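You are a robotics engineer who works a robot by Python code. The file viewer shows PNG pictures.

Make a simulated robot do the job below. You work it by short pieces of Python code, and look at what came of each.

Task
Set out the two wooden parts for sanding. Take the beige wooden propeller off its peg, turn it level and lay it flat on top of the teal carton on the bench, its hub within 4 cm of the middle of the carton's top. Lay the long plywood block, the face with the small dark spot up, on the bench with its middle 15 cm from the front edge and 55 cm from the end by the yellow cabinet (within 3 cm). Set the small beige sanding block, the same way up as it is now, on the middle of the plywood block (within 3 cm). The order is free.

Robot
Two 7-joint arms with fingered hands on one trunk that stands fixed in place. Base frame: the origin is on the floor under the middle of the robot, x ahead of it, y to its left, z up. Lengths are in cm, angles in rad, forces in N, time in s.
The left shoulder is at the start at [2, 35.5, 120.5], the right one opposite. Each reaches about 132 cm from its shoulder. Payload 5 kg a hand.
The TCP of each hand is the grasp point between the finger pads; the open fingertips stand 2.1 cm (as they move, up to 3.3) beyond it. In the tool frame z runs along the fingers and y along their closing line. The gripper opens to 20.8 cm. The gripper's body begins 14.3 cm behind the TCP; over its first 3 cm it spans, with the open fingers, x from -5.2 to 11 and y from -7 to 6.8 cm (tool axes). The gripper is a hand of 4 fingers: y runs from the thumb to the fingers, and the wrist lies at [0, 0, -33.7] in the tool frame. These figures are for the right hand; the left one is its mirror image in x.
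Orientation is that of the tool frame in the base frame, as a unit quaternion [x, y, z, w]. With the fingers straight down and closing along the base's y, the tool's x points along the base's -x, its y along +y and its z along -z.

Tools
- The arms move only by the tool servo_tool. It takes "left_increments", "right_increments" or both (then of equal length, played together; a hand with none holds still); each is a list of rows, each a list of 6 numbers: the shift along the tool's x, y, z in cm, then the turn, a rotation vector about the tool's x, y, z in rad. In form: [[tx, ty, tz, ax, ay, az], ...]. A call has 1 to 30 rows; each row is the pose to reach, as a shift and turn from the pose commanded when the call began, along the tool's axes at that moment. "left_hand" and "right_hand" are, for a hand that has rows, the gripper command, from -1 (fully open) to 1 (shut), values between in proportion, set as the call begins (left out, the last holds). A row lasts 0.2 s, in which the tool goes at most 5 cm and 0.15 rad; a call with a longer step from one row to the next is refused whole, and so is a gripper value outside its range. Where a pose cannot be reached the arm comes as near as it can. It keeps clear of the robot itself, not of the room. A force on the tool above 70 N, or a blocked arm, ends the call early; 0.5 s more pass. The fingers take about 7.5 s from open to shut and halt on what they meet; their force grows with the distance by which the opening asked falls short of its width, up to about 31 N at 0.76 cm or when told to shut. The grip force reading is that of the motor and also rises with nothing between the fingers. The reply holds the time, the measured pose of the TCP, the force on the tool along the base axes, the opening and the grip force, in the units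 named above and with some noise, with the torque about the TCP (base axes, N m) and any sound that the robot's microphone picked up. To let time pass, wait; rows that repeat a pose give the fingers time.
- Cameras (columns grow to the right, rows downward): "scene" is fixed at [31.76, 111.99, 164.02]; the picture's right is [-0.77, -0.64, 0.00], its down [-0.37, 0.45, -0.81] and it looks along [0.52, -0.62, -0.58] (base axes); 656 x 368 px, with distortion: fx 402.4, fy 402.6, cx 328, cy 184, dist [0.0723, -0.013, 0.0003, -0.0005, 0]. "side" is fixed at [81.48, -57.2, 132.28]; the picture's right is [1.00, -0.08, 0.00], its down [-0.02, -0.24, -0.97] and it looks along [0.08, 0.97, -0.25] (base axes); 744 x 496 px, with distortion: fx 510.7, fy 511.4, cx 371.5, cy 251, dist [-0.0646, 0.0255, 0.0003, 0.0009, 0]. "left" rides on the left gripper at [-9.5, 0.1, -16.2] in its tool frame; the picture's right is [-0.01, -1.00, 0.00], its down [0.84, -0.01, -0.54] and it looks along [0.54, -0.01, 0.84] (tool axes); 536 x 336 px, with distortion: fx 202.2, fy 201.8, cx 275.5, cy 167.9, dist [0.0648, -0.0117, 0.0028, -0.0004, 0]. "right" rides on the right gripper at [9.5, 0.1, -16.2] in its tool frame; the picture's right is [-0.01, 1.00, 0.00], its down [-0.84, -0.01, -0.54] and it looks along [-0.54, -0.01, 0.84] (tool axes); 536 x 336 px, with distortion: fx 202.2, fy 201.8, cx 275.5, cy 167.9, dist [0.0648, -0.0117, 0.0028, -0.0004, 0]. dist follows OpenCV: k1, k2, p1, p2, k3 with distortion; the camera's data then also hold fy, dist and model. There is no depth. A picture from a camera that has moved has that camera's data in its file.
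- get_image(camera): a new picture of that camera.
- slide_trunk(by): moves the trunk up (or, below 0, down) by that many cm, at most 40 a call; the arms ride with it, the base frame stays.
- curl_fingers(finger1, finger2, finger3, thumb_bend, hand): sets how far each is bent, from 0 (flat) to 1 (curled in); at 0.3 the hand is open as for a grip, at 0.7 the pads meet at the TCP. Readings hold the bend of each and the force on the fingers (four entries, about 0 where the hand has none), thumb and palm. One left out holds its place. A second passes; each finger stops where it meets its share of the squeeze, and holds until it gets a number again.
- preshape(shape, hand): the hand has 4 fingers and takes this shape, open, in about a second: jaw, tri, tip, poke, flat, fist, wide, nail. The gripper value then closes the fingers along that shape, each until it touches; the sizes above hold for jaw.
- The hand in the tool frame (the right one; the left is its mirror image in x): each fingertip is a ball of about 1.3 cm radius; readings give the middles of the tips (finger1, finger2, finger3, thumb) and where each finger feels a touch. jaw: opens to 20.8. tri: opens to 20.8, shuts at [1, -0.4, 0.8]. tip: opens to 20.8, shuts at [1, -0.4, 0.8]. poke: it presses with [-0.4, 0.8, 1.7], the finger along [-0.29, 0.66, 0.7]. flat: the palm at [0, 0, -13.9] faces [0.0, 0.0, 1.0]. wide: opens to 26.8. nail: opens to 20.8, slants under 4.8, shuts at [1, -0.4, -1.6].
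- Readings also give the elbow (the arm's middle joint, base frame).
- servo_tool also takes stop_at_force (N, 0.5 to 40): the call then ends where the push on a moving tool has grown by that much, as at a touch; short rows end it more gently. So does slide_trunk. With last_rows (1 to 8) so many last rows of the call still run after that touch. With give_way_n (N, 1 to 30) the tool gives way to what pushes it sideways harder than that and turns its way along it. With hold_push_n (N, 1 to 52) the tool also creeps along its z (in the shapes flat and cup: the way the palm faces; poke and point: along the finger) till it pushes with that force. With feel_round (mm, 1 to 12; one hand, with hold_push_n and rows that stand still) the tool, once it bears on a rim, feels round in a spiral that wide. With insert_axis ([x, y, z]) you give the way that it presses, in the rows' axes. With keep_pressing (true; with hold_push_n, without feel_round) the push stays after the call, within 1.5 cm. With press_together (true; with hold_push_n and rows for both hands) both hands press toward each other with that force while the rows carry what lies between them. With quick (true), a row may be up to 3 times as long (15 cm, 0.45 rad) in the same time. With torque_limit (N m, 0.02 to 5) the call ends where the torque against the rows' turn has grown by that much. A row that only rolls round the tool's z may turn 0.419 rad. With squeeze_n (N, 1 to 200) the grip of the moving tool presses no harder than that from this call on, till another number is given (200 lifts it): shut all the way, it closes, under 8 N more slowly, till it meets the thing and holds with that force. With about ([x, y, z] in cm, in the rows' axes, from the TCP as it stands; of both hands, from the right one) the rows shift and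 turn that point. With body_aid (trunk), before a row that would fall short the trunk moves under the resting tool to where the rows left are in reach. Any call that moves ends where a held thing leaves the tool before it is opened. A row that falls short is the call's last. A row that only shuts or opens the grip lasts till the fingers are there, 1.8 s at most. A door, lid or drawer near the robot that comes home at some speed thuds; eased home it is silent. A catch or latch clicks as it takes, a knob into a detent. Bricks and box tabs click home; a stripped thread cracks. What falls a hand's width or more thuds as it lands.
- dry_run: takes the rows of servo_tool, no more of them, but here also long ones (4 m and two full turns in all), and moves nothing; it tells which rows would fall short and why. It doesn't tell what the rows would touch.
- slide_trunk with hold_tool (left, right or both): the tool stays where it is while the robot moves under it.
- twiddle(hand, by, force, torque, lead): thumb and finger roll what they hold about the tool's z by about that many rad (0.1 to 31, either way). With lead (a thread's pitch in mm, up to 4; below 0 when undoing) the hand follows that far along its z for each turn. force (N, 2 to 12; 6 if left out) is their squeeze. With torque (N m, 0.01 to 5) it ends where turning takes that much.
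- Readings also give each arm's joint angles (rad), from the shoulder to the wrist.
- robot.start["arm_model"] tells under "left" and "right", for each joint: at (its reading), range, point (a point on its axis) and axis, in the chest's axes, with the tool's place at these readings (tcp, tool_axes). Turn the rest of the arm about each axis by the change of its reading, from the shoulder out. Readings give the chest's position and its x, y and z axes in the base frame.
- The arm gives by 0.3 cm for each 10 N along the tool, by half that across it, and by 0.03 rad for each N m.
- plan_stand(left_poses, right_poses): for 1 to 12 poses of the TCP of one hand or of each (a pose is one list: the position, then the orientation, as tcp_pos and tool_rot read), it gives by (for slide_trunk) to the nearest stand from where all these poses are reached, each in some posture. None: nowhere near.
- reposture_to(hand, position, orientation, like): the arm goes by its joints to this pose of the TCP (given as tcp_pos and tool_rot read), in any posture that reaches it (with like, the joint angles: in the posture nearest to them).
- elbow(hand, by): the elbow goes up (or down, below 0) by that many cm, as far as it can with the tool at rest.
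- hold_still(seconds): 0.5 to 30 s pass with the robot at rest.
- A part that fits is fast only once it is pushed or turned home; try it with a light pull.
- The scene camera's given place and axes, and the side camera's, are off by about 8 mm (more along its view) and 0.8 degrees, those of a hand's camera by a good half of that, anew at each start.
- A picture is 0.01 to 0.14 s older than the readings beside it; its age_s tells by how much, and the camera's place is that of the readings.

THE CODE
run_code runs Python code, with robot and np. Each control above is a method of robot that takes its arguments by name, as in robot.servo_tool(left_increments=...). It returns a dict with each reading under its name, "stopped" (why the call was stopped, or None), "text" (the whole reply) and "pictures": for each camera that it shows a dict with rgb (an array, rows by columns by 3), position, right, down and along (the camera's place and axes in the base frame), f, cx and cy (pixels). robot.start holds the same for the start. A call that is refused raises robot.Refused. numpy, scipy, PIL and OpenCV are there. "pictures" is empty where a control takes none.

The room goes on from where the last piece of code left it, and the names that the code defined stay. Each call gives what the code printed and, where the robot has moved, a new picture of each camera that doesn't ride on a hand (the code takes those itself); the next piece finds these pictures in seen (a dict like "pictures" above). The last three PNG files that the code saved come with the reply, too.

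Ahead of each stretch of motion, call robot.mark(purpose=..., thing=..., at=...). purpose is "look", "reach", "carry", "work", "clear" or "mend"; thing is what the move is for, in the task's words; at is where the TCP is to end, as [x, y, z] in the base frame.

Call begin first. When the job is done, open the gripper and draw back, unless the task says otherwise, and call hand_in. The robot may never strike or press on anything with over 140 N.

Request:
begin()

```text
The code runs in /workdir/runs/start0.
clock: 0.0
left_tcp_pos: [40.85, 53.7, 130.23]
left_tool_rot: [-0.24, 0.971, 0.001, 0.0]
left_ft_force: [-0.5, -0.9, 0.1]
left_wrist_torque: [-0.03, -0.01, 0.0]
left_gripper_width: 20.78
left_finger_force: 0.1
left_shape: jaw
left_bend: [0.3, 0.3, 0.3, 0.3]
left_finger forces: [0.2, 0.1, 0.0, 0.0, 0.0, 0.0]
left_fingertips: [[-2.91, 11.68, 0.75], [2.94, 11.69, 0.78], [2.92, -11.75, 0.83], [-2.89, -11.7, 0.79]]
left_joint angles: [0.147, 2.204, 0.408, 1.955, -0.757, 1.77, -0.527]
left_elbow: [0.73, 75.64, 151.85]
right_tcp_pos: [57.08, -0.1, 129.66]
right_tool_rot: [-0.241, 0.97, 0.0, 0.001]
right_ft_force: [-0.2, 0.0, 0.6]
right_wrist_torque: [-0.02, 0.03, 0.01]
right_gripper_width: 20.77
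right_finger_force: 0.1
right_shape: jaw
right_bend: [0.3, 0.3, 0.3, 0.3]
right_finger forces: [0.0, 0.0, 0.0, 0.0, 0.0, 0.0]
right_fingertips: [[2.89, 11.61, 0.93], [-2.86, 11.57, 0.89], [-2.87, -11.63, 0.88], [2.93, -11.7, 0.82]]
right_joint angles: [2.089, 0.208, -1.37, 1.45, -1.077, 1.908, 2.468]
right_elbow: [45.73, -42.31, 146.21]
trunk travel left (down, up): [-58.3, 3.8]
chest position: [0.01, 0.02, 120.59]
chest axes: [[1.0, 0.0, -0.0006], [0.0, 1.0, 0.0], [0.0006, 0.0, 1.0]]
at 0 s; pictures: scene, side
```

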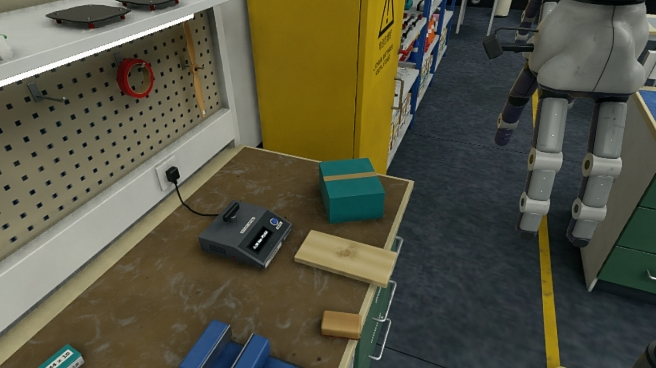

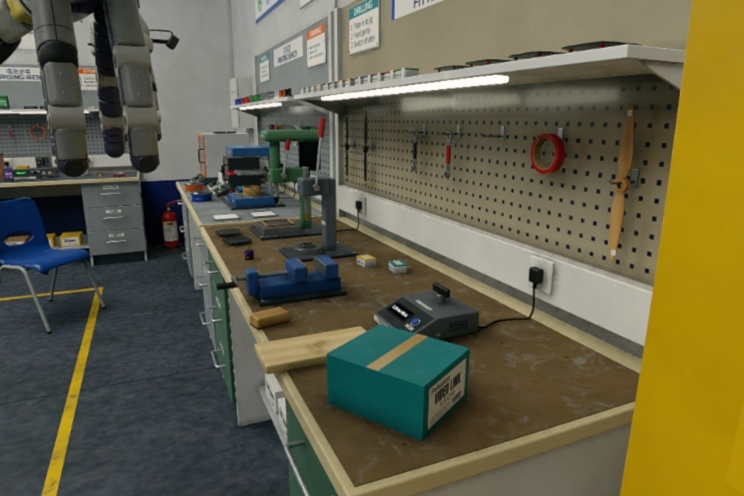

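```python
import numpy as np, cv2, json
from PIL import Image
print(robot.start.keys())
print(robot.start['text'] if 'text' in robot.start else '')
print(robot.start['arm_model'])
P={}
for c in ['scene','side','left','right']:
    r=robot.get_image(camera=c)
    p=r['pictures'][c]
    P[c]=p
    print(c,{k:v for k,v in p.items() if k!='rgb'})
    Image.fromarray(p['rgb']).save(f'{c}0.png')
def up(img,name,box=None,s=2):
    im=Image.fromarray(img)
    if box: im=im.crop(box)
    im=im.resize((im.width*s,im.height*s),Image.BICUBIC); im.save(name)
up(P['scene']['rgb'],'a.png',s=2); up(P['left']['rgb'],'b.png',s=2); up(P['right']['rgb'],'c.png',s=2)
```

```text
dict_keys(['stopped', 'text', 'clock', 'left_tcp_pos', 'left_tool_rot', 'left_ft_force', 'left_wrist_torque', 'left_gripper_width', 'left_finger_force', 'left_shape', 'left_bend', 'left_finger forces', 'left_fingertips', 'left_joint angles', 'left_elbow', 'right_tcp_pos', 'right_tool_rot', 'right_ft_force', 'right_wrist_torque', 'right_gripper_width', 'right_finger_force', 'right_shape', 'right_bend', 'right_finger forces', 'right_fingertips', 'right_joint angles', 'right_elbow', 'trunk travel left (down, up)', 'chest position', 'chest axes', 'pictures', 'arm_model'])
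clock: 0.0
left_tcp_pos: [40.85, 53.7, 130.23]
left_tool_rot: [-0.24, 0.971, 0.001, 0.0]
left_ft_force: [-0.5, -0.9, 0.1]
left_wrist_torque: [-0.03, -0.01, 0.0]
left_gripper_width: 20.78
left_finger_force: 0.1
left_shape: jaw
left_bend: [0.3, 0.3, 0.3, 0.3]
left_finger forces: [0.2, 0.1, 0.0, 0.0, 0.0, 0.0]
left_fingertips: [[-2.91, 11.68, 0.75], [2.94, 11.69, 0.78], [2.92, -11.75, 0.83], [-2.89, -11.7, 0.79]]
left_joint angles: [0.147, 2.204, 0.408, 1.955, -0.757, 1.77, -0.527]
left_elbow: [0.73, 75.64, 151.85]
right_tcp_pos: [57.08, -0.1, 129.66]
right_tool_rot: [-0.241, 0.97, 0.0, 0.001]
right_ft_force: [-0.2, 0.0, 0.6]
right_wrist_torque: [-0.02, 0.03, 0.01]
right_gripper_width: 20.77
right_finger_force: 0.1
right_shape: jaw
right_bend: [0.3, 0.3, 0.3, 0.3]
right_finger forces: [0.0, 0.0, 0.0, 0.0, 0.0, 0.0]
right_fingertips: [[2.89, 11.61, 0.93], [-2.86, 11.57, 0.89], [-2.87, -11.63, 0.88], [2.93, -11.7, 0.82]]
right_joint angles: [2.089, 0.208, -1.37, 1.45, -1.077, 1.908, 2.468]
right_elbow: [45.73, -42.31, 146.21]
trunk travel left (down, up): [-58.3, 3.8]
chest position: [0.01, 0.02, 120.59]
chest axes: [[1.0, 0.0, -0.0006], [0.0, 1.0, 0.0], [0.0006, 0.0, 1.0]]
{'left': {'at': [0.14626, 2.20487, 0.40788, 1.95407, -0.75835, 1.76959, -0.52744], 'range': [[-1.15192, 2.96706], [-0.40143, 2.56563], [-2.56563, 2.56563], [0.03491, 2.51327], [-2.86234, 2.86234], [-2.00713, 2.00713], [-3.00197, 3.00197]], 'point': [[2.0, 26.86, 0.0], [2.0, 35.53, 0.0], [0.68, 47.85, 8.96], [0.81, 75.71, 31.54], [14.22, 70.35, 37.17], [40.81, 53.74, 43.5], [40.82, 53.74, 38.0]], 'axis': [[0.0, -1.0, 0.0], [0.9893, 0.0, 0.1457], [0.0863, -0.8056, -0.5862], [0.5002, 0.5439, -0.6738], [-0.8313, 0.5193, -0.198], [0.5297, 0.8482, 0.0004], [-0.0007, 0.0, 1.0]], 'slides': [False, False, False, False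, False, False, False], 'tcp': [40.84, 53.73, 9.79], 'tool_axes': [[-0.8846, -0.4663, -0.0006], [-0.4663, 0.8846, -0.0004], [0.0007, 0.0, -1.0]]}, 'right': {'at': [2.08881, 0.207, -1.36939, 1.45002, -1.07669, 1.90677, 2.4672], 'range': [[-1.15192, 2.96706], [-0.40143, 2.56563], [-2.56563, 2.56563], [0.03491, 2.51327], [-2.86234, 2.86234], [-2.00713, 2.00713], [-3.00197, 3.00197]], 'point': [[2.0, -26.86, 0.0], [2.0, -35.53, 0.0], [15.0, -38.67, 7.41], [45.61, -42.44, 25.71], [51.39, -29.67, 32.34], [57.08, -0.02, 42.89], [57.08, -0.01, 37.39]], 'axis': [[0.0, -1.0, 0.0], [0.4951, 0.0, -0.8688], [0.8503, -0.2055, 0.4845], [-0.5208, -0.1958, 0.8309], [0.1778, 0.9271, 0.3299], [-0.9821, 0.1885, -0.0004], [0.0004, 0.0001, -1.0]], 'slides': [False, False, False, False, False, False, False], 'tcp': [57.1, -0.01, 9.17], 'tool_axes': [[-0.8848, -0.4661, -0.0004], [-0.4661, 0.8848, -0.0001], [0.0004, 0.0001, -1.0]]}}
scene {'position': array([ 31.76, 111.99, 164.02]), 'right': array([-0.7671, -0.6415,  0.    ]), 'down': array([-0.373 ,  0.4461, -0.8135]), 'along': array([ 0.5219, -0.6241, -0.5815]), 'f': 402.4, 'cx': 328.0, 'cy': 184.0, 'fy': 402.6, 'dist': array([ 0.0723, -0.013 ,  0.0003, -0.0005,  0.    ]), 'model': 'radial', 'age_s': 0.068}
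side {'position': array([ 81.48, -57.2 , 132.28]), 'right': array([ 0.9968, -0.0804,  0.    ]), 'down': array([-0.0197, -0.2443, -0.9695]), 'along': array([ 0.078 ,  0.9663, -0.2451]), 'f': 510.7, 'cx': 371.5, 'cy': 251.0, 'fy': 511.4, 'dist': array([-0.0646,  0.0255,  0.0003,  0.0009,  0.    ]), 'model': 'radial', 'age_s': 0.066}
left {'position': array([ 49.13,  58.37, 146.57]), 'right': array([ 0.4796, -0.8775, -0.0009]), 'down': array([-0.7381, -0.4039,  0.5404]), 'along': array([-0.4746, -0.2585, -0.8414]), 'f': 202.2, 'cx': 275.5, 'cy': 167.9, 'fy': 201.8, 'dist': array([ 0.0648, -0.0117,  0.0028, -0.0004,  0.    ]), 'model': 'radial', 'age_s': 0.037}
right {'position': array([ 48.74,  -4.25, 145.89]), 'right': array([-4.528e-01,  8.916e-01,  7.000e-04]), 'down': array([0.7518, 0.3813, 0.5381]), 'along': array([ 0.4795,  0.2441, -0.8429]), 'f': 202.2, 'cx': 275.5, 'cy': 167.9, 'fy': 201.8, 'dist': array([ 0.0648, -0.0117,  0.0028, -0.0004,  0.    ]), 'model': 'radial', 'age_s': 0.045}
at 0 s; pictures: a.png, b.png, c.png
```

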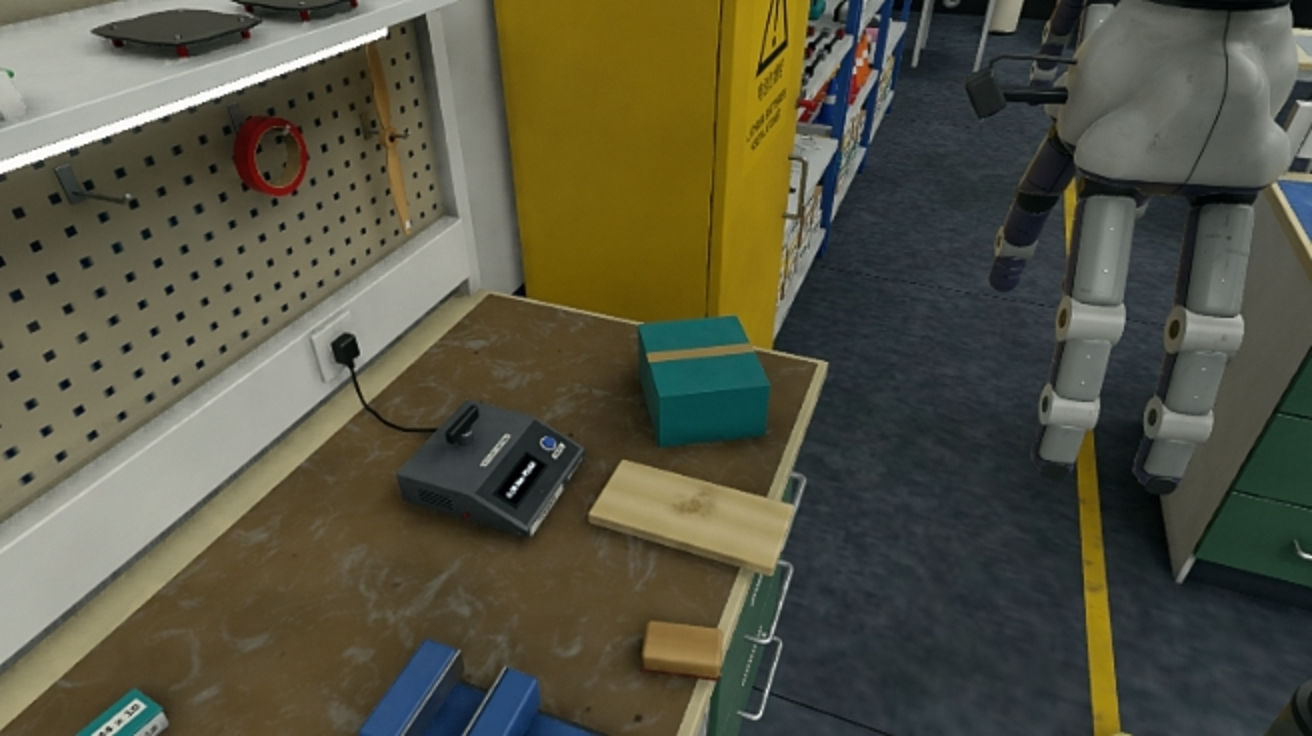

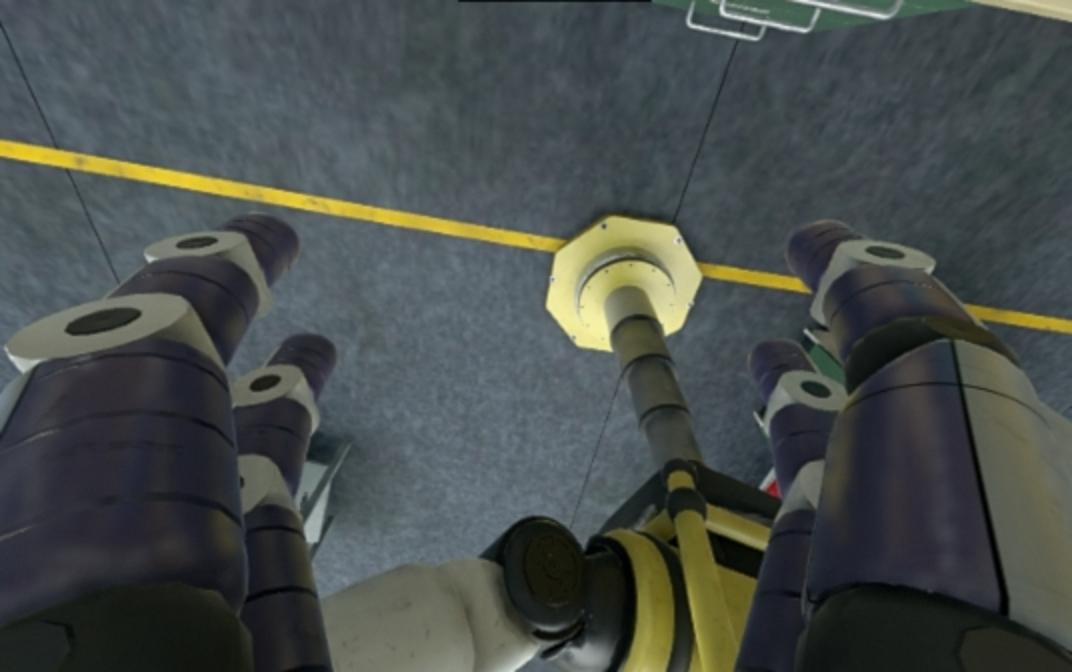

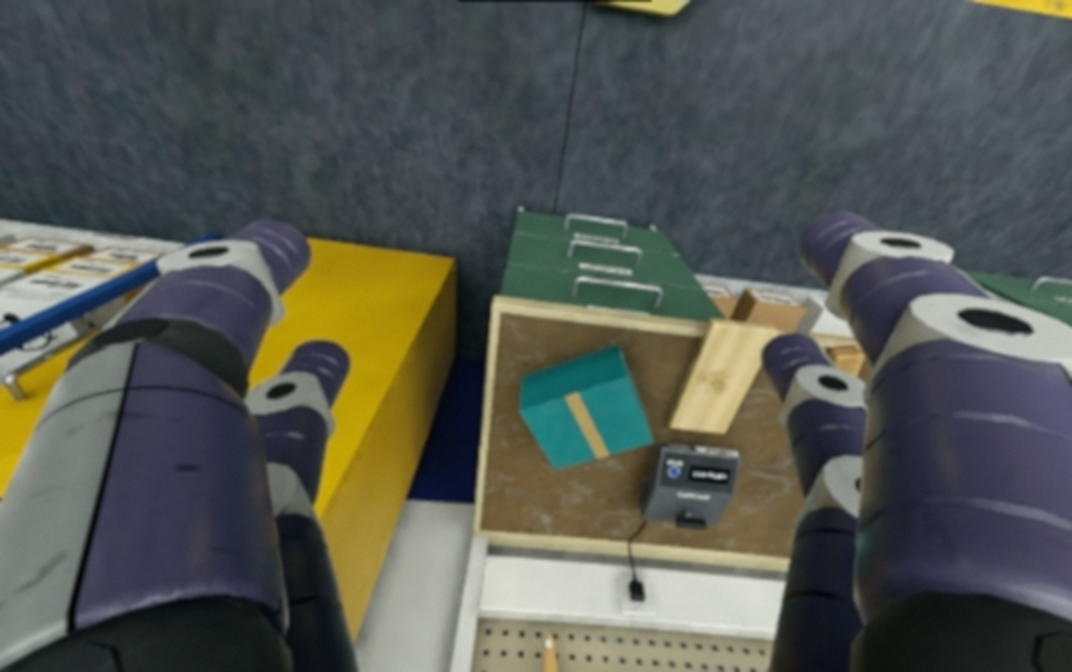

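```python
def grid(img,name,box,s=6,step=10):
    im=Image.fromarray(img).crop(box); im=im.resize((im.width*s,im.height*s),Image.BICUBIC)
    a=np.array(im).copy()
    for x in range((box[0]//step+1)*step,box[2],step):
        X=int((x-box[0]+0.5)*s)
        cv2.line(a,(X,0),(X,8),(255,255,0),1)
        if x%(2*step)==0: cv2.putText(a,str(x),(X-12,22),cv2.FONT_HERSHEY_SIMPLEX,0.4,(255,0,255),1)
    for y in range((box[1]//step+1)*step,box[3],step):
        Y=int((y-box[1]+0.5)*s)
        cv2.line(a,(0,Y),(8,Y),(255,255,0),1)
        if y%(2*step)==0: cv2.putText(a,str(y),(10,Y+4),cv2.FONT_HERSHEY_SIMPLEX,0.4,(255,0,255),1)
    Image.fromarray(a).save(name)
def avg(cam,n=8):
    ims=[];
    for i in range(n):
        p=robot.get_image(camera=cam)['pictures'][cam]; ims.append(p['rgb'].astype(float))
    p=dict(p); p['rgb']=np.clip(np.mean(ims,0),0,255).astype(np.uint8); return p
for c in ['scene','side','right']: P[c]=avg(c,6)
grid(P['scene']['rgb'],'a.png',(220,130,430,350),5)
grid(P['side']['rgb'],'b.png',(230,270,500,496),5)
grid(P['right']['rgb'],'c.png',(225,135,445,336),5)
```

```text
at 0 s; pictures: a.png, b.png, c.png
```

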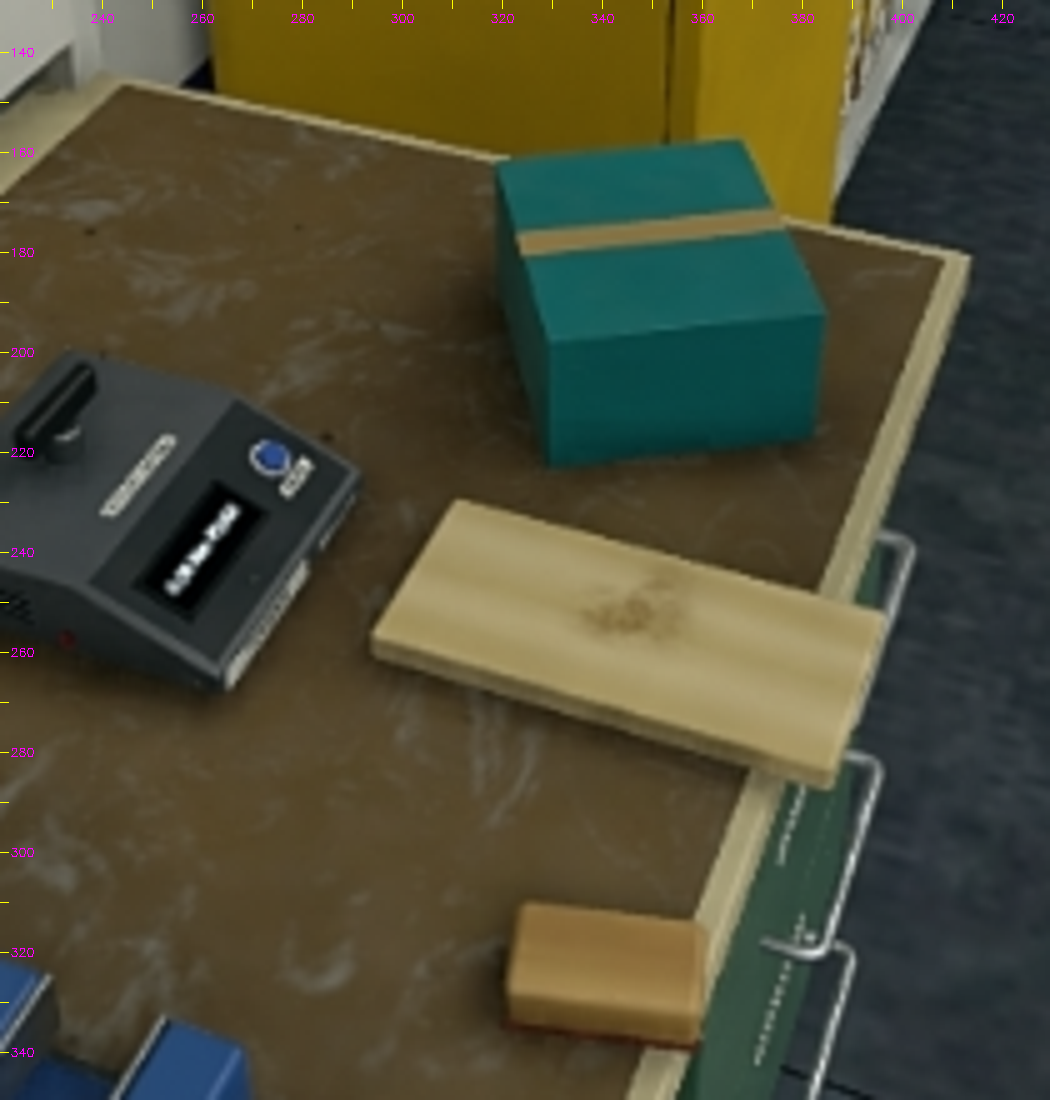

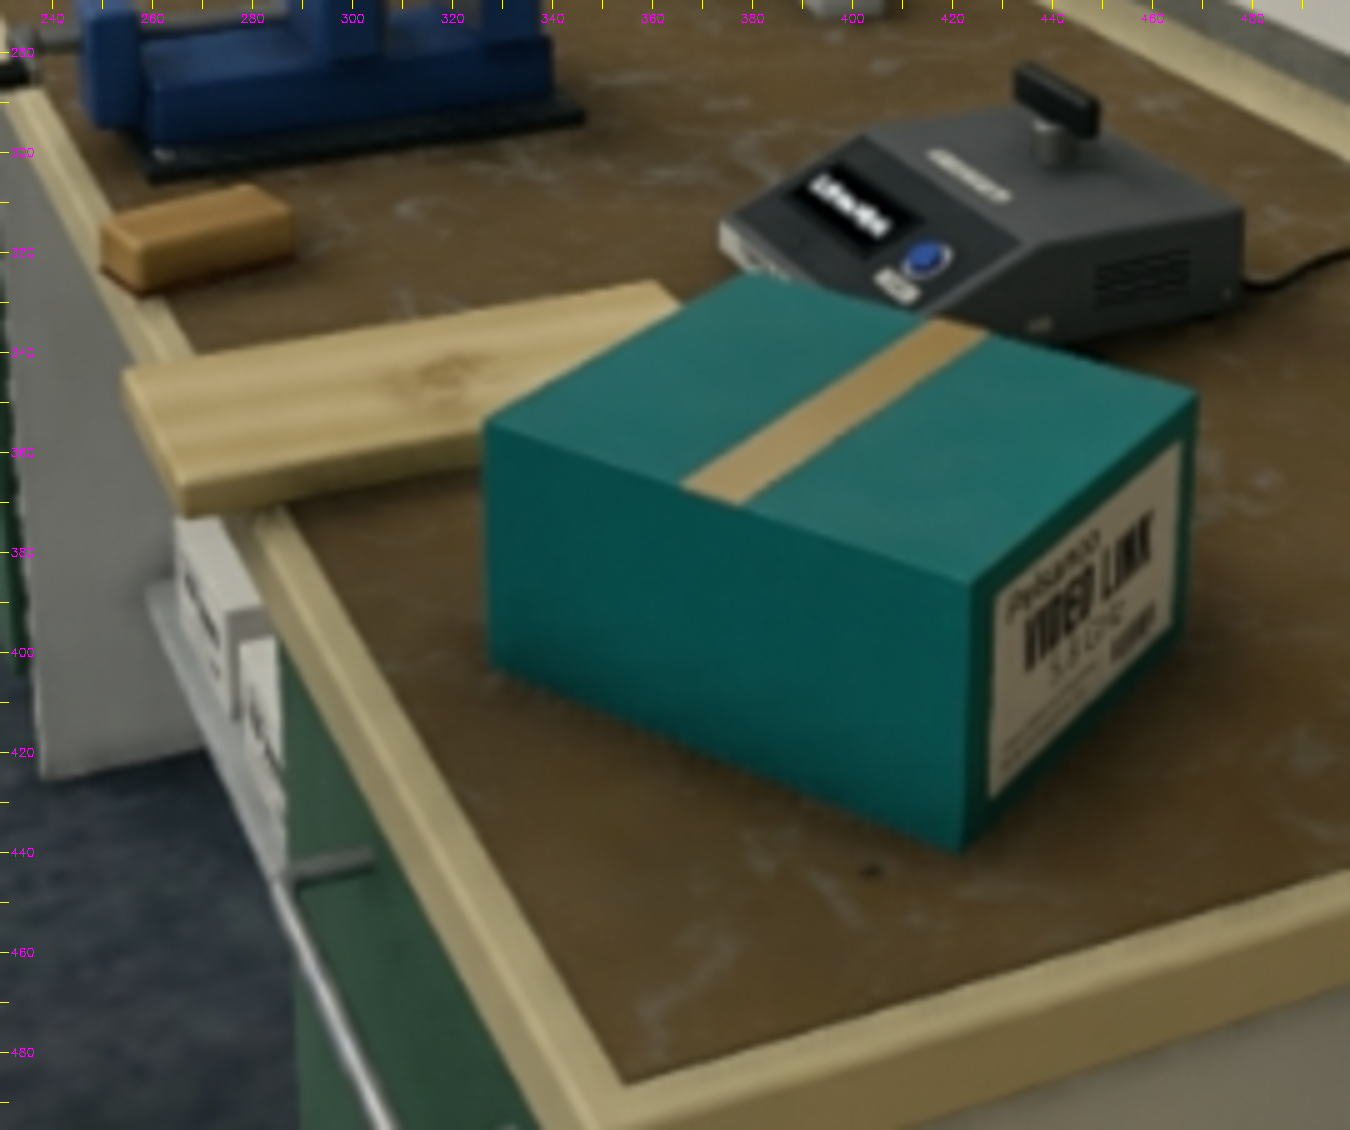

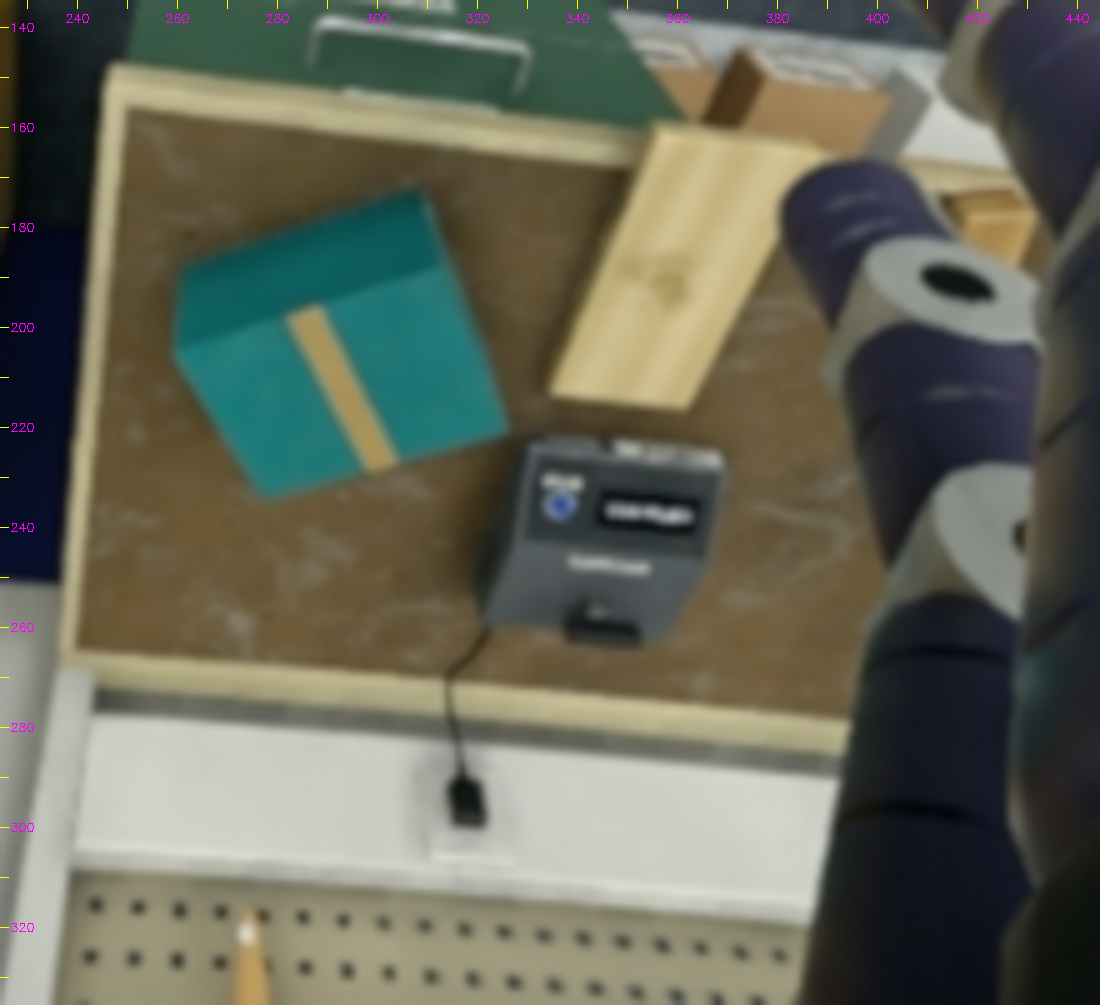

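```python
grid(P['scene']['rgb'],'a.png',(150,0,260,130),8)
grid(P['side']['rgb'],'b.png',(570,85,690,275),6)
grid(P['side']['rgb'],'c.png',(400,20,744,440),3)
```

```text
at 0 s; pictures: a.png, b.png, c.png
```

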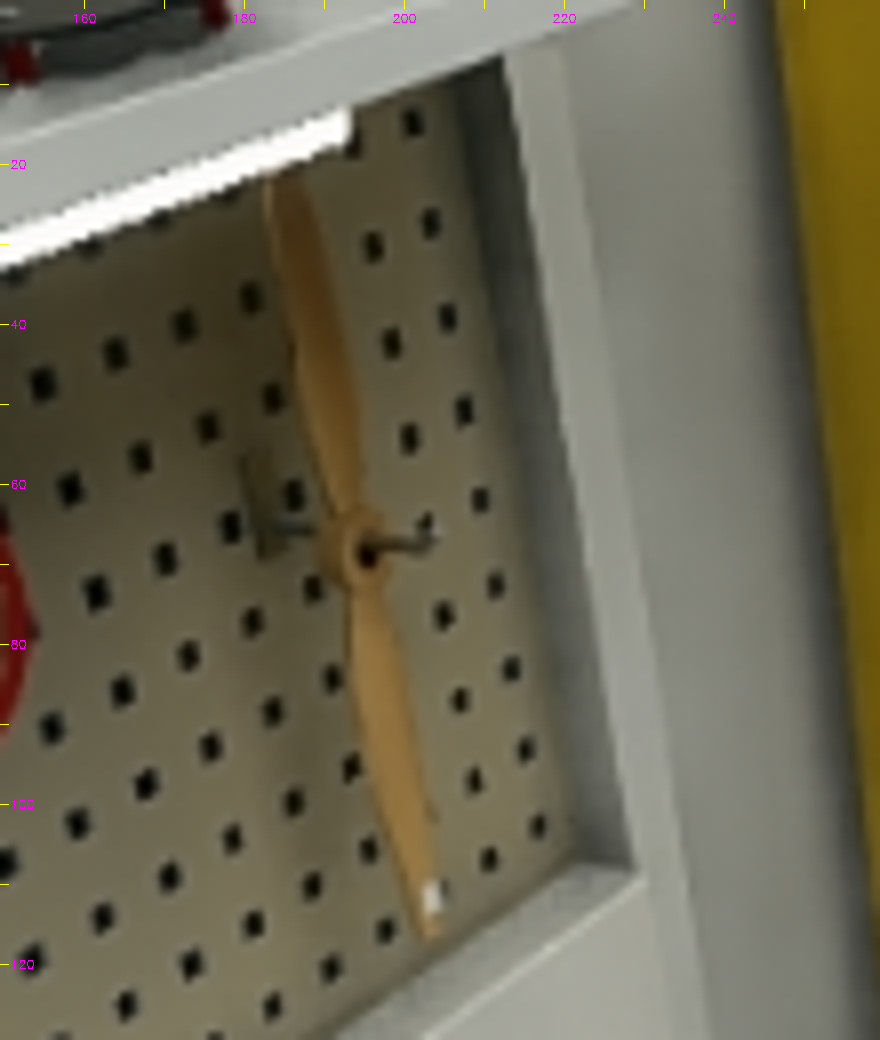

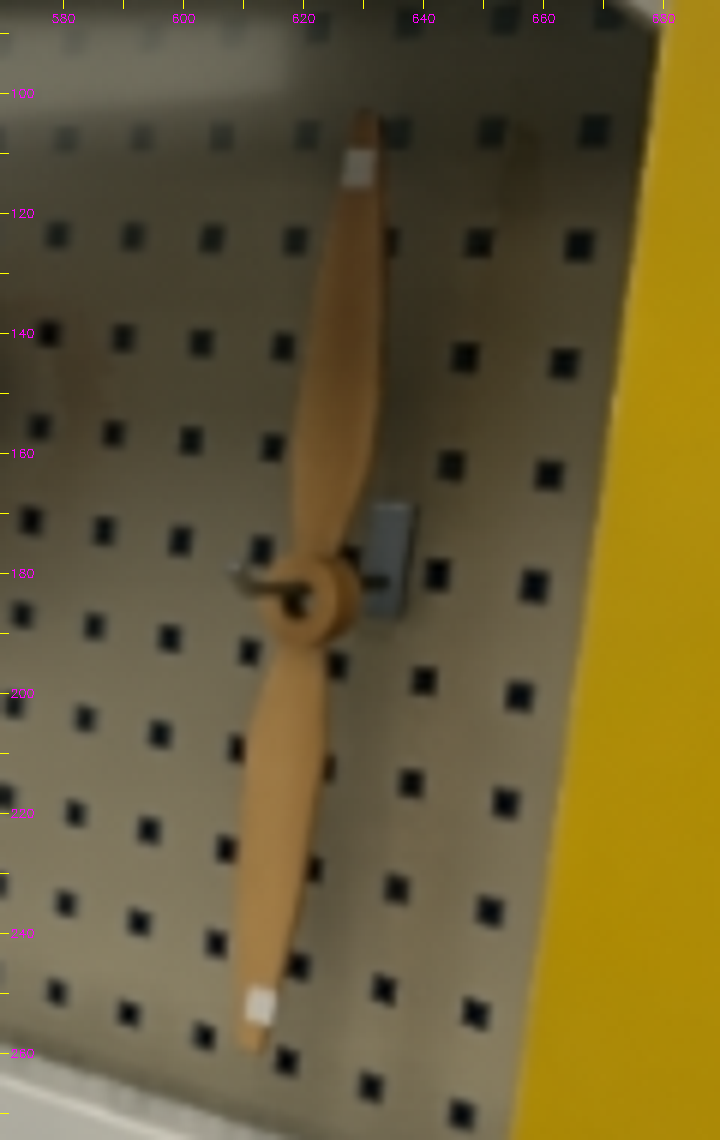

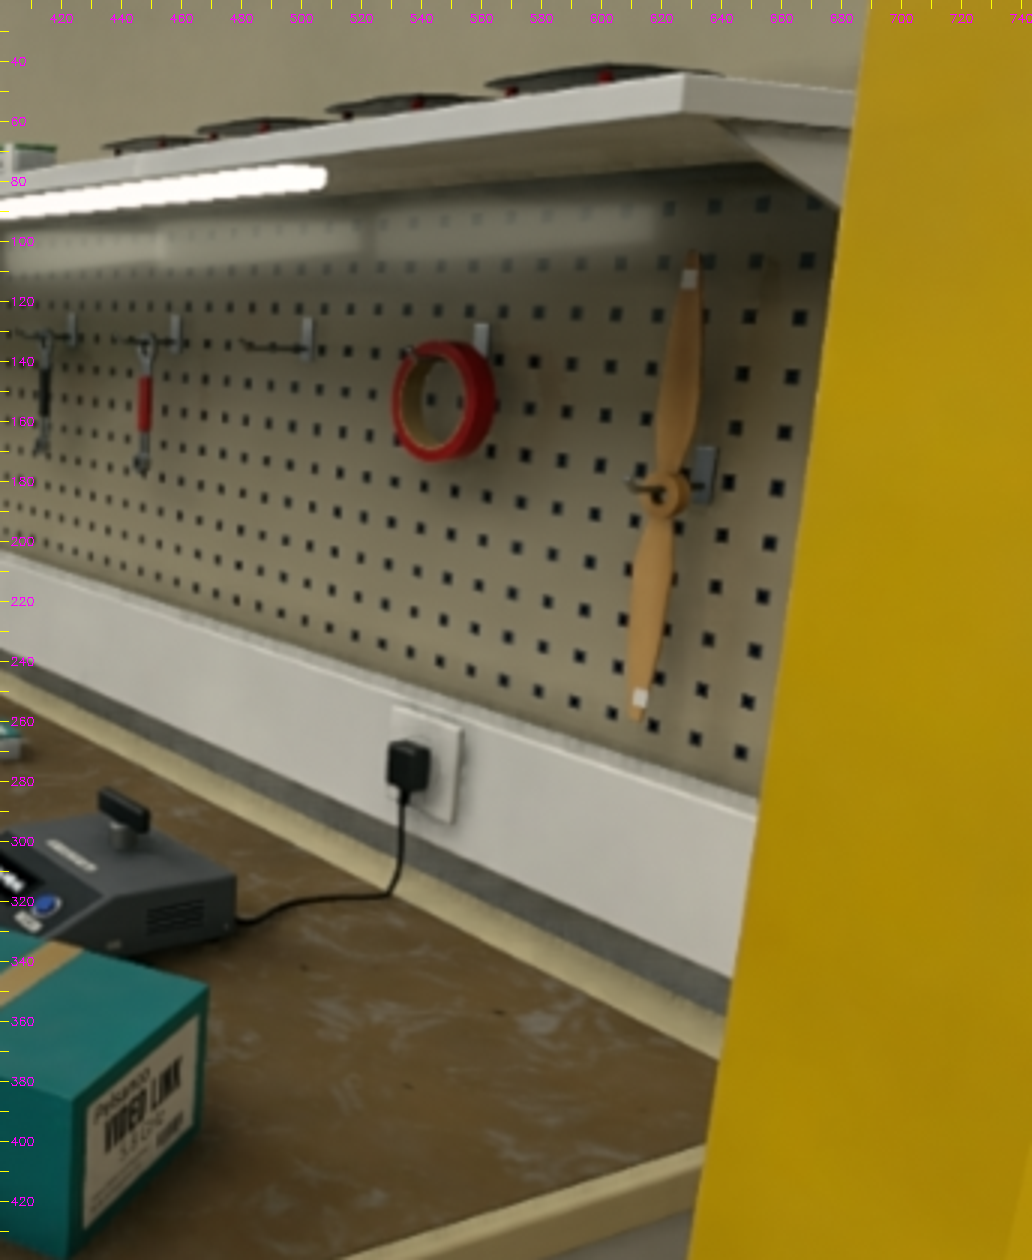

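```python
from scipy.spatial.transform import Rotation as Rot
from scipy.optimize import least_squares
def K(p): return np.array([[p['f'],0,p['cx']],[0,p['fy'],p['cy']],[0,0,1.]])
def Rc(p):
    M=np.array([p['right'],p['down'],p['along']]).T
    u,s,vt=np.linalg.svd(M); return u@vt
def proj(p,X):
    X=np.atleast_2d(np.array(X,float)); Xc=(X-p['position'])@Rc(p)
    uv,_=cv2.projectPoints(Xc,np.zeros(3),np.zeros(3),K(p),np.array(p['dist'],float)); return uv.reshape(-1,2)
def ray(p,uv):
    n=cv2.undistortPointsIter(np.array(uv,float).reshape(1,1,2),K(p),np.array(p['dist'],float),None,None,(3,50,1e-9)).ravel()
    d=Rc(p)@np.array([n[0],n[1],1]); return d/np.linalg.norm(d)
def onz(p,uv,z):
    d=ray(p,uv); return p['position']+d*(z-p['position'][2])/d[2]
def tri(obs):
    A=np.zeros((3,3));b=np.zeros(3)
    for p,uv in obs:
        d=ray(p,uv);M=np.eye(3)-np.outer(d,d);A+=M;b+=M@p['position']
    X=np.linalg.solve(A,b); return X,[np.round(proj(p,X)[0]-uv,1) for p,uv in obs]
def z2p(box,s): return lambda X,Y: np.array([box[0]+X/s-0.5,box[1]+Y/s-0.5])
S=z2p((220,130),5);D=z2p((230,270),5);H=z2p((225,135),5);S2=z2p((150,0),8);D2=z2p((570,85),6);D3=z2p((400,20),3)
obs={
'cA':{'scene':S(496,163),'side':D(1198,394),'right':H(268,501)},
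'cB':{'scene':S(742,141),'side':D(970,585),'right':H(175,353)},
'cC':{'scene':S(826,314),'side':D(484,423),'right':H(447,263)},
'cD':{'scene':S(550,341),'side':D(752,268),'right':H(511,430)},
'cCb':{'scene':S(815,437),'side':D(490,665),'right':H(420,188)},
'cBb':{'side':D(960,853),'right':H(180,270)},
'bin':{'scene':S(945,261),'side':D(624,1085),'right':H(126,106)},
'bback':{'scene':S(122,85),'right':H(76,650)},
'p1':{'scene':S(457,499),'right':H(550,394)},
'p2':{'scene':S(372,635),'side':D(657,281),'right':H(689,409)},
'p3':{'scene':S(833,772),'side':D(123,372)},
'p4':{'scene':S(884,612),'side':D(181,488)},
'knob':{'scene':S(270,455),'side':D(926,256),'right':H(560,505)},
'wspot':{'scene':S2(432,897),'side':D2(260,1005),'right':H(246,934)},
'hub':{'scene':S2(368,553),'side':D2(297,603)},
'pegtip':{'scene':S2(432,533),'side':D2(238,572)},
'pegroot':{'scene':S2(270,527),'side':D2(385,583)},
}
for k,o in obs.items():
    X,e=tri([(P[c],uv) for c,uv in o.items()]); print(k,np.round(X,1),e)
st=robot.start
for h in ['left','right']:
    R=Rot.from_quat(st[h+'_tool_rot']).as_matrix()
    T=np.array(st[h+'_tcp_pos'])+np.array(st[h+'_fingertips'])@R.T
    print(h,T.round(1))
    for c in ['scene','side']: print(c,proj(P[c],T).round(1))
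grid(P['scene']['rgb'],'a.png',(470,0,656,260),4)
grid(P['side']['rgb'],'b.png',(20,60,200,200),6)
```

```text
cA [106.6  26.9  92.1] [array([ 0.9, -0.4]), array([2.4, 0.7]), array([ 1.2, -0. ])]
cB [95.8 13.8 92. ] [array([ 1. , -0.6]), array([2.7, 1.3]), array([ 1.3, -0. ])]
cC [80.5 26.7 91.9] [array([ 1.2, -0.1]), array([1.8, 1.3]), array([0.9, 0.5])]
cD [91.4 39.5 92.2] [array([ 1. , -0.5]), array([1.9, 1.7]), array([1.4, 0.4])]
cCb [80.6 26.5 82.4] [array([ 0.9, -0.7]), array([2.6, 1.3]), array([ 1.4, -0.2])]
cBb [95.2 12.9 83.4] [array([ 0.8, -0.9]), array([ 0. , -0.5])]
bin [84.4  4.1 82. ] [array([ 1.2, -0.7]), array([3.2, 1.8]), array([1.5, 0. ])]
bback [148.6  25.1  81.3] [array([0.1, 0.3]), array([-0.1,  0.3])]
p1 [93.3 46.4 83.4] [array([-0.1, -0.2]), array([ 0. , -0.1])]
p2 [88.7 57.8 84.1] [array([ 1.3, -0.5]), array([2.2, 1.5]), array([1.7, 0.4])]
p3 [64.  50.1 84.2] [array([1.3, 0.7]), array([ 1.6, -0.5])]
p4 [68.  38.8 84.1] [array([1.4, 0.7]), array([ 2. , -0.7])]
knob [101.2  53.   86.9] [array([ 1.7, -0.4]), array([2.9, 1.7]), array([2. , 0.6])]
wspot [142.4  43.4 105.3] [array([ 1.4, -0.2]), array([3.1, 1. ]), array([1.8, 0.5])]
hub [141.7  44.  119.9] [array([0.1, 0.2]), array([ 0.2, -0.3])]
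pegtip [138.8  43.  121.1] [array([0.1, 0.2]), array([ 0.1, -0.3])]
pegroot [145.8  45.5 120.4] [array([0. , 0.1]), array([ 0. , -0.1])]
left [[ 38.   65.4 129.5]
 [ 32.8  62.7 129.5]
 [ 43.7  41.9 129.4]
 [ 48.9  44.7 129.4]]
scene [[524.  222.8]
 [575.2 229.9]
 [536.8 140. ]
 [500.4 136.7]]
side [[140.6 136.3]
 [113.2 137.1]
 [127.1 140.1]
 [159.5 139. ]]
right [[ 49.1   8.8 128.7]
 [ 54.2  11.5 128.8]
 [ 65.1  -9.  128.8]
 [ 60.  -11.8 128.8]]
scene [[560.1  79.6]
 [532.5  77.8]
 [516.7  47.2]
 [539.8  47.9]]
side [[ 69.9 154.3]
 [119.4 152. ]
 [150.6 162.9]
 [ 80.3 165.8]]
at 0 s; pictures: a.png, b.png
```

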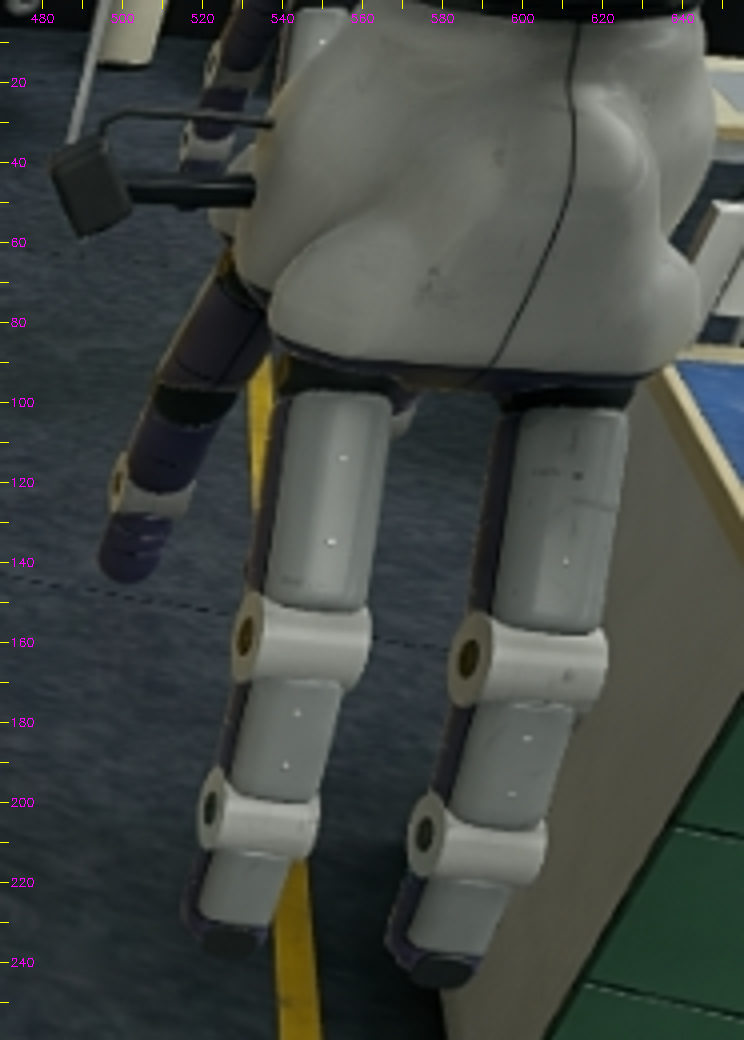

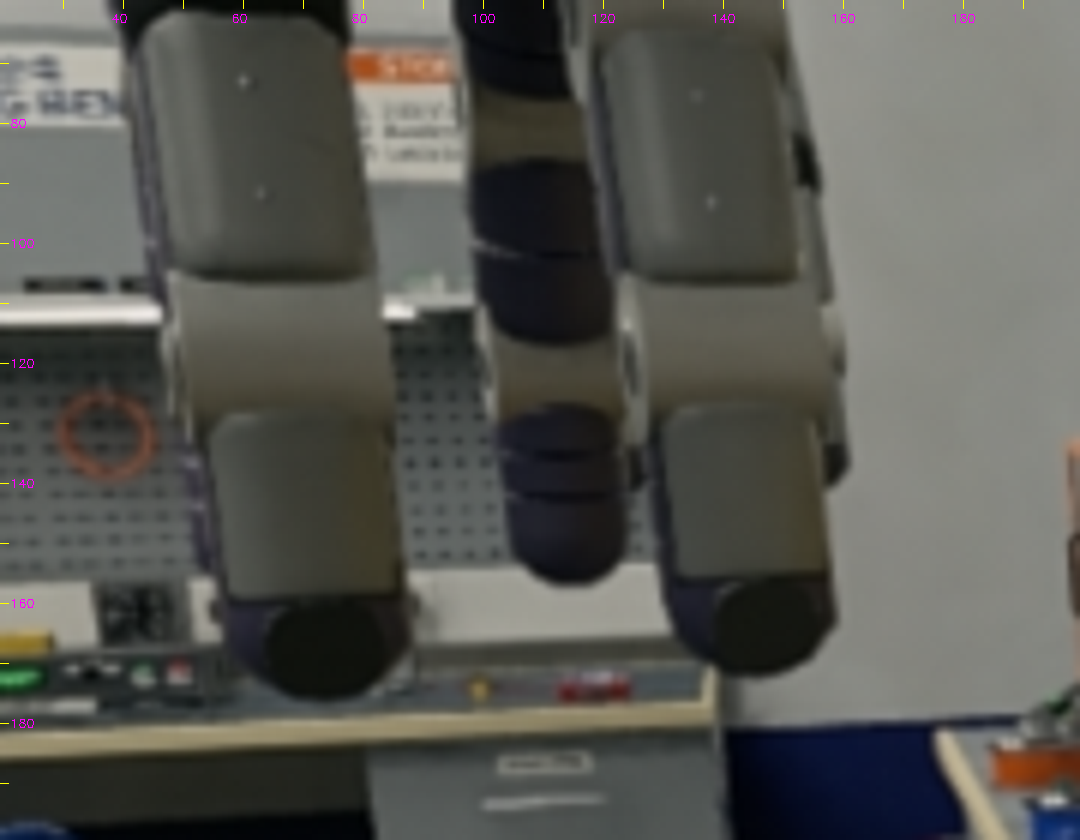

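```python
def tips(r,h):
    R=Rot.from_quat(r[h+'_tool_rot']).as_matrix()
    return np.array(r[h+'_tcp_pos'])+np.array(r[h+'_fingertips'])@R.T
TR=tips(st,'right');TL=tips(st,'left')
print(proj(P['right'],TR).round(1), proj(P['left'],TL).round(1))
def overlay(p,pts,name,box=None,s=3,rad=None):
    img=p['rgb']; box=box or (0,0,img.shape[1],img.shape[0])
    grid(img,name,box,s); a=np.array(Image.open(name))
    pts=np.atleast_2d(pts)
    for X,uv in zip(pts,proj(p,pts)):
        c=(int((uv[0]-box[0]+.5)*s),int((uv[1]-box[1]+.5)*s))
        if abs(c[0])>5000 or abs(c[1])>5000: continue
        cv2.drawMarker(a,c,(255,0,0),cv2.MARKER_CROSS,8,1)
        if rad:
            d=X-p['position'];L=np.linalg.norm(d);d/=L;e1=np.cross(d,[0.3,0.1,1]);e1/=np.linalg.norm(e1);e2=np.cross(d,e1)
            t=np.linspace(0,6.283,40);C=proj(p,X+rad*(np.outer(np.cos(t),e1)+np.outer(np.sin(t),e2)))
            cv2.polylines(a,[((C-box[:2]+.5)*s).astype(np.int32)],True,(0,255,0),1)
    Image.fromarray(a).save(name)
overlay(P['right'],TR,'a.png',(60,90,480,230),3,1.3)
overlay(P['left'],TL,'b.png',(60,90,480,230),3,1.3)
```

```text
[[408.9 121.8]
 [389.2 176.7]
 [161.3 180.2]
 [138.1 126.3]] [[141.7 123.6]
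 [161.8 178.6]
 [390.2 180.9]
 [411.7 127.6]]
at 0 s; pictures: a.png, b.png
```

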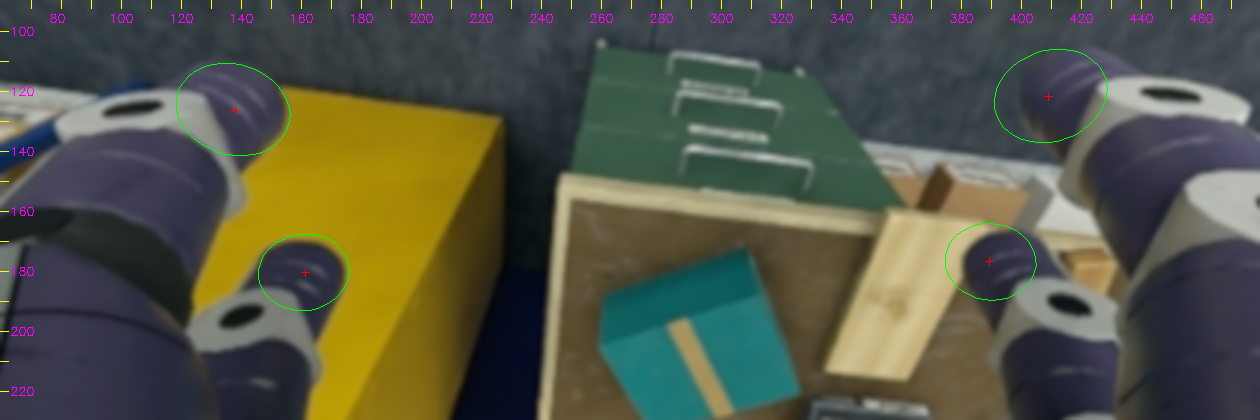

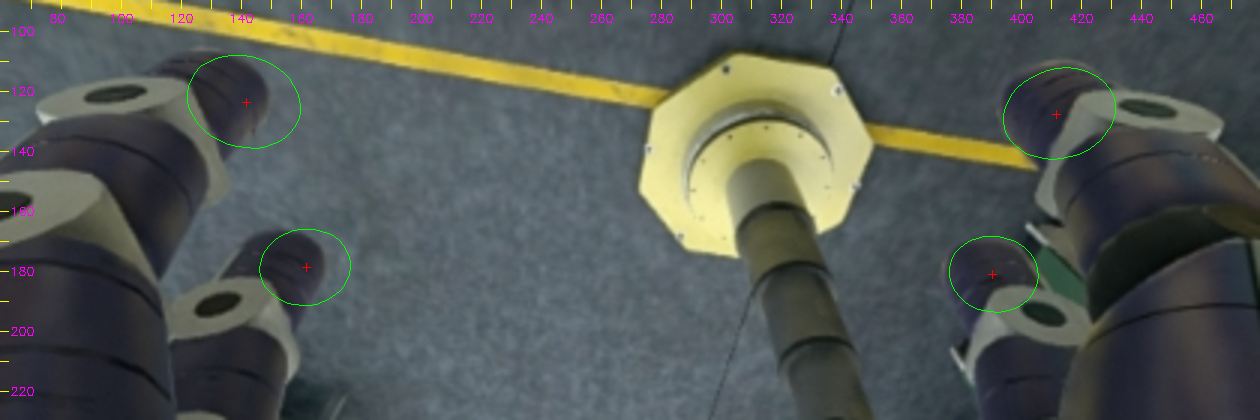

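```python
def corr(p,d):
    q=dict(p);R=Rc(p);q['position']=p['position']+R@d[:3];R2=R@Rot.from_rotvec(d[3:]).as_matrix()
    q['right'],q['down'],q['along']=R2.T;return q
ctrl=[('side',TR[3],(72.3,161.5),1.5),('side',TR[2],(144.5,158.5),1.5),('side',TR[1],(113.7,147),1.5),
('scene',TL[0],(526,227),2),('scene',TL[1],(577.5,234.5),2),('scene',TL[3],(501.8,137.5),2),
('right',TR[0],(408.9+3.5,121.8),3),('right',TR[1],(389.2+2.5,177.5),3),('right',TR[2],(161.3+2.5,181),3),('right',TR[3],(138.1+3.5,126.3),3)]
names=list(obs);cams=['scene','side','right']
X0=np.array([tri([(P[c],uv) for c,uv in obs[k].items()])[0] for k in names])
sig={'scene':[.6,.6,1,.01,.01,.01],'side':[.6,.6,1,.01,.01,.01],'right':[.35,.35,.5,.006,.006,.006]}
def res(v):
    Q={c:corr(P[c],v[6*i:6*i+6]) for i,c in enumerate(cams)};X=dict(zip(names,v[18:].reshape(-1,3)));r=[]
    for i,c in enumerate(cams): r+=list(v[6*i:6*i+6]/sig[c])
    for k in names:
        for c,uv in obs[k].items(): r+=list((proj(Q[c],X[k])[0]-uv)/0.5)
    for c,Y,uv,s in ctrl: r+=list((proj(Q[c],Y)[0]-uv)/s)
    for g in [['cA','cB','cC','cD'],['cCb','cBb','bin','bback'],['p1','p2','p3','p4']]:
        z=np.array([X[k][2] for k in g]); r+=list((z-z.mean())/0.1)
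    r+=list((X['cC'][:2]-X['cCb'][:2])/.1)+list((X['cB'][:2]-X['cBb'][:2])/.1)
    return np.array(r)
sol=least_squares(res,np.r_[np.zeros(18),X0.ravel()],loss='soft_l1')
print(sol.cost); CD={c:sol.x[6*i:6*i+6] for i,c in enumerate(cams)}
for c in cams: print(c,CD[c].round(4))
Q={c:corr(P[c],CD[c]) for c in cams}; X=dict(zip(names,sol.x[18:].reshape(-1,3)))
for k in names: print(k,X[k].round(2),[np.round(proj(Q[c],X[k])[0]-uv,1) for c,uv in obs[k].items()])
zb=X['bin'][2]
for nm,c,uv in [('outer corner','scene',S(970,256)),('front outer','scene',S(668,1098)),('front inner','scene',S(628,1098)),('front in side','side',D(40,92)),('front in side','side',D(287,510)),('front out side','side',D(10,92)),('front out side','side',D(253,520)),('front out side','side',D(585,1128)),('end in side','side',D(1349,869)),('end out side','side',D(1349,897)),('end out side','side',D(640,1122)),('end in scene','scene',S(490,162))]:
    print(nm,onz(Q[c],uv,zb).round(2))
```

```text
12.617616506438388
scene [-0.1674 -0.1759  0.8635  0.0011  0.0049 -0.0051]
side [ 0.2507 -0.0185  0.0939 -0.0068  0.0055 -0.0026]
right [-3.214e-01 -2.410e-02  1.098e-01 -2.000e-04  3.500e-03 -2.700e-03]
cA [106.88  26.35  91.89] [array([-0.1,  0.1]), array([-0. , -0.2]), array([-0.3, -0.4])]
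cB [96.06 13.39 91.9 ] [array([-0.1, -0. ]), array([ 0., -0.]), array([ 0. , -0.1])]
cC [80.91 26.1  91.84] [array([ 0.1, -0.1]), array([-0.2, -0.1]), array([-1.2,  0.7])]
cD [91.75 39.06 91.94] [array([-0.3,  0.1]), array([-0.4,  0.3]), array([-0.3,  0.3])]
cCb [80.93 26.07 82.15] [array([-0.5,  0.2]), array([-0.2, -0. ]), array([ 0. , -0.2])]
cBb [96.07 13.39 82.18] [array([0.1, 0.1]), array([ 0.6, -0.5])]
bin [84.66  3.59 82.07] [array([ 0.2, -0.4]), array([ 0. , -0.1]), array([0.1, 0.1])]
bback [147.32  25.13  82.09] [array([ 0.2, -0.2]), array([0.2, 0.4])]
p1 [92.87 46.06 83.79] [array([-0.1, -0. ]), array([ 0. , -0.2])]
p2 [89.06 57.28 83.81] [array([-0.2,  0.1]), array([-0.3,  0.2]), array([-0.3,  0.1])]
p3 [64.72 48.94 83.75] [array([-0. , -0.1]), array([-0.1, -0.1])]
p4 [68.62 37.63 83.77] [array([0.4, 0.1]), array([ 0.2, -0.1])]
knob [101.44  52.57  86.67] [array([0.3, 0.1]), array([0.2, 0.1]), array([0.4, 0.3])]
wspot [142.52  43.02 104.98] [array([ 0.1, -0.1]), array([ 0.2, -0. ]), array([ 0.6, -0.2])]
hub [142.12  43.15 119.38] [array([0. , 0.1]), array([ 0. , -0.1])]
pegtip [139.2   42.11 120.58] [array([0. , 0.2]), array([ 0. , -0.1])]
pegroot [146.21  44.57 119.87] [array([-0. , -0.1]), array([-0. ,  0.1])]
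outer corner [83.57  2.15 82.07]
front outer [60.98 67.72 82.07]
front inner [62.32 68.86 82.07]
front in side [53.62 93.49 82.07]
front in side [72.68 38.69 82.07]
front out side [51.77 93.62 82.07]
front out side [71.35 37.92 82.07]
front out side [83.49  1.93 82.07]
end in side [108.4   11.61  82.07]
end out side [107.93  10.19  82.07]
end out side [85.02  2.05 82.07]
end in scene [117.52  14.8   82.07]
at 0 s; pictures: none, as the robot has not moved
```

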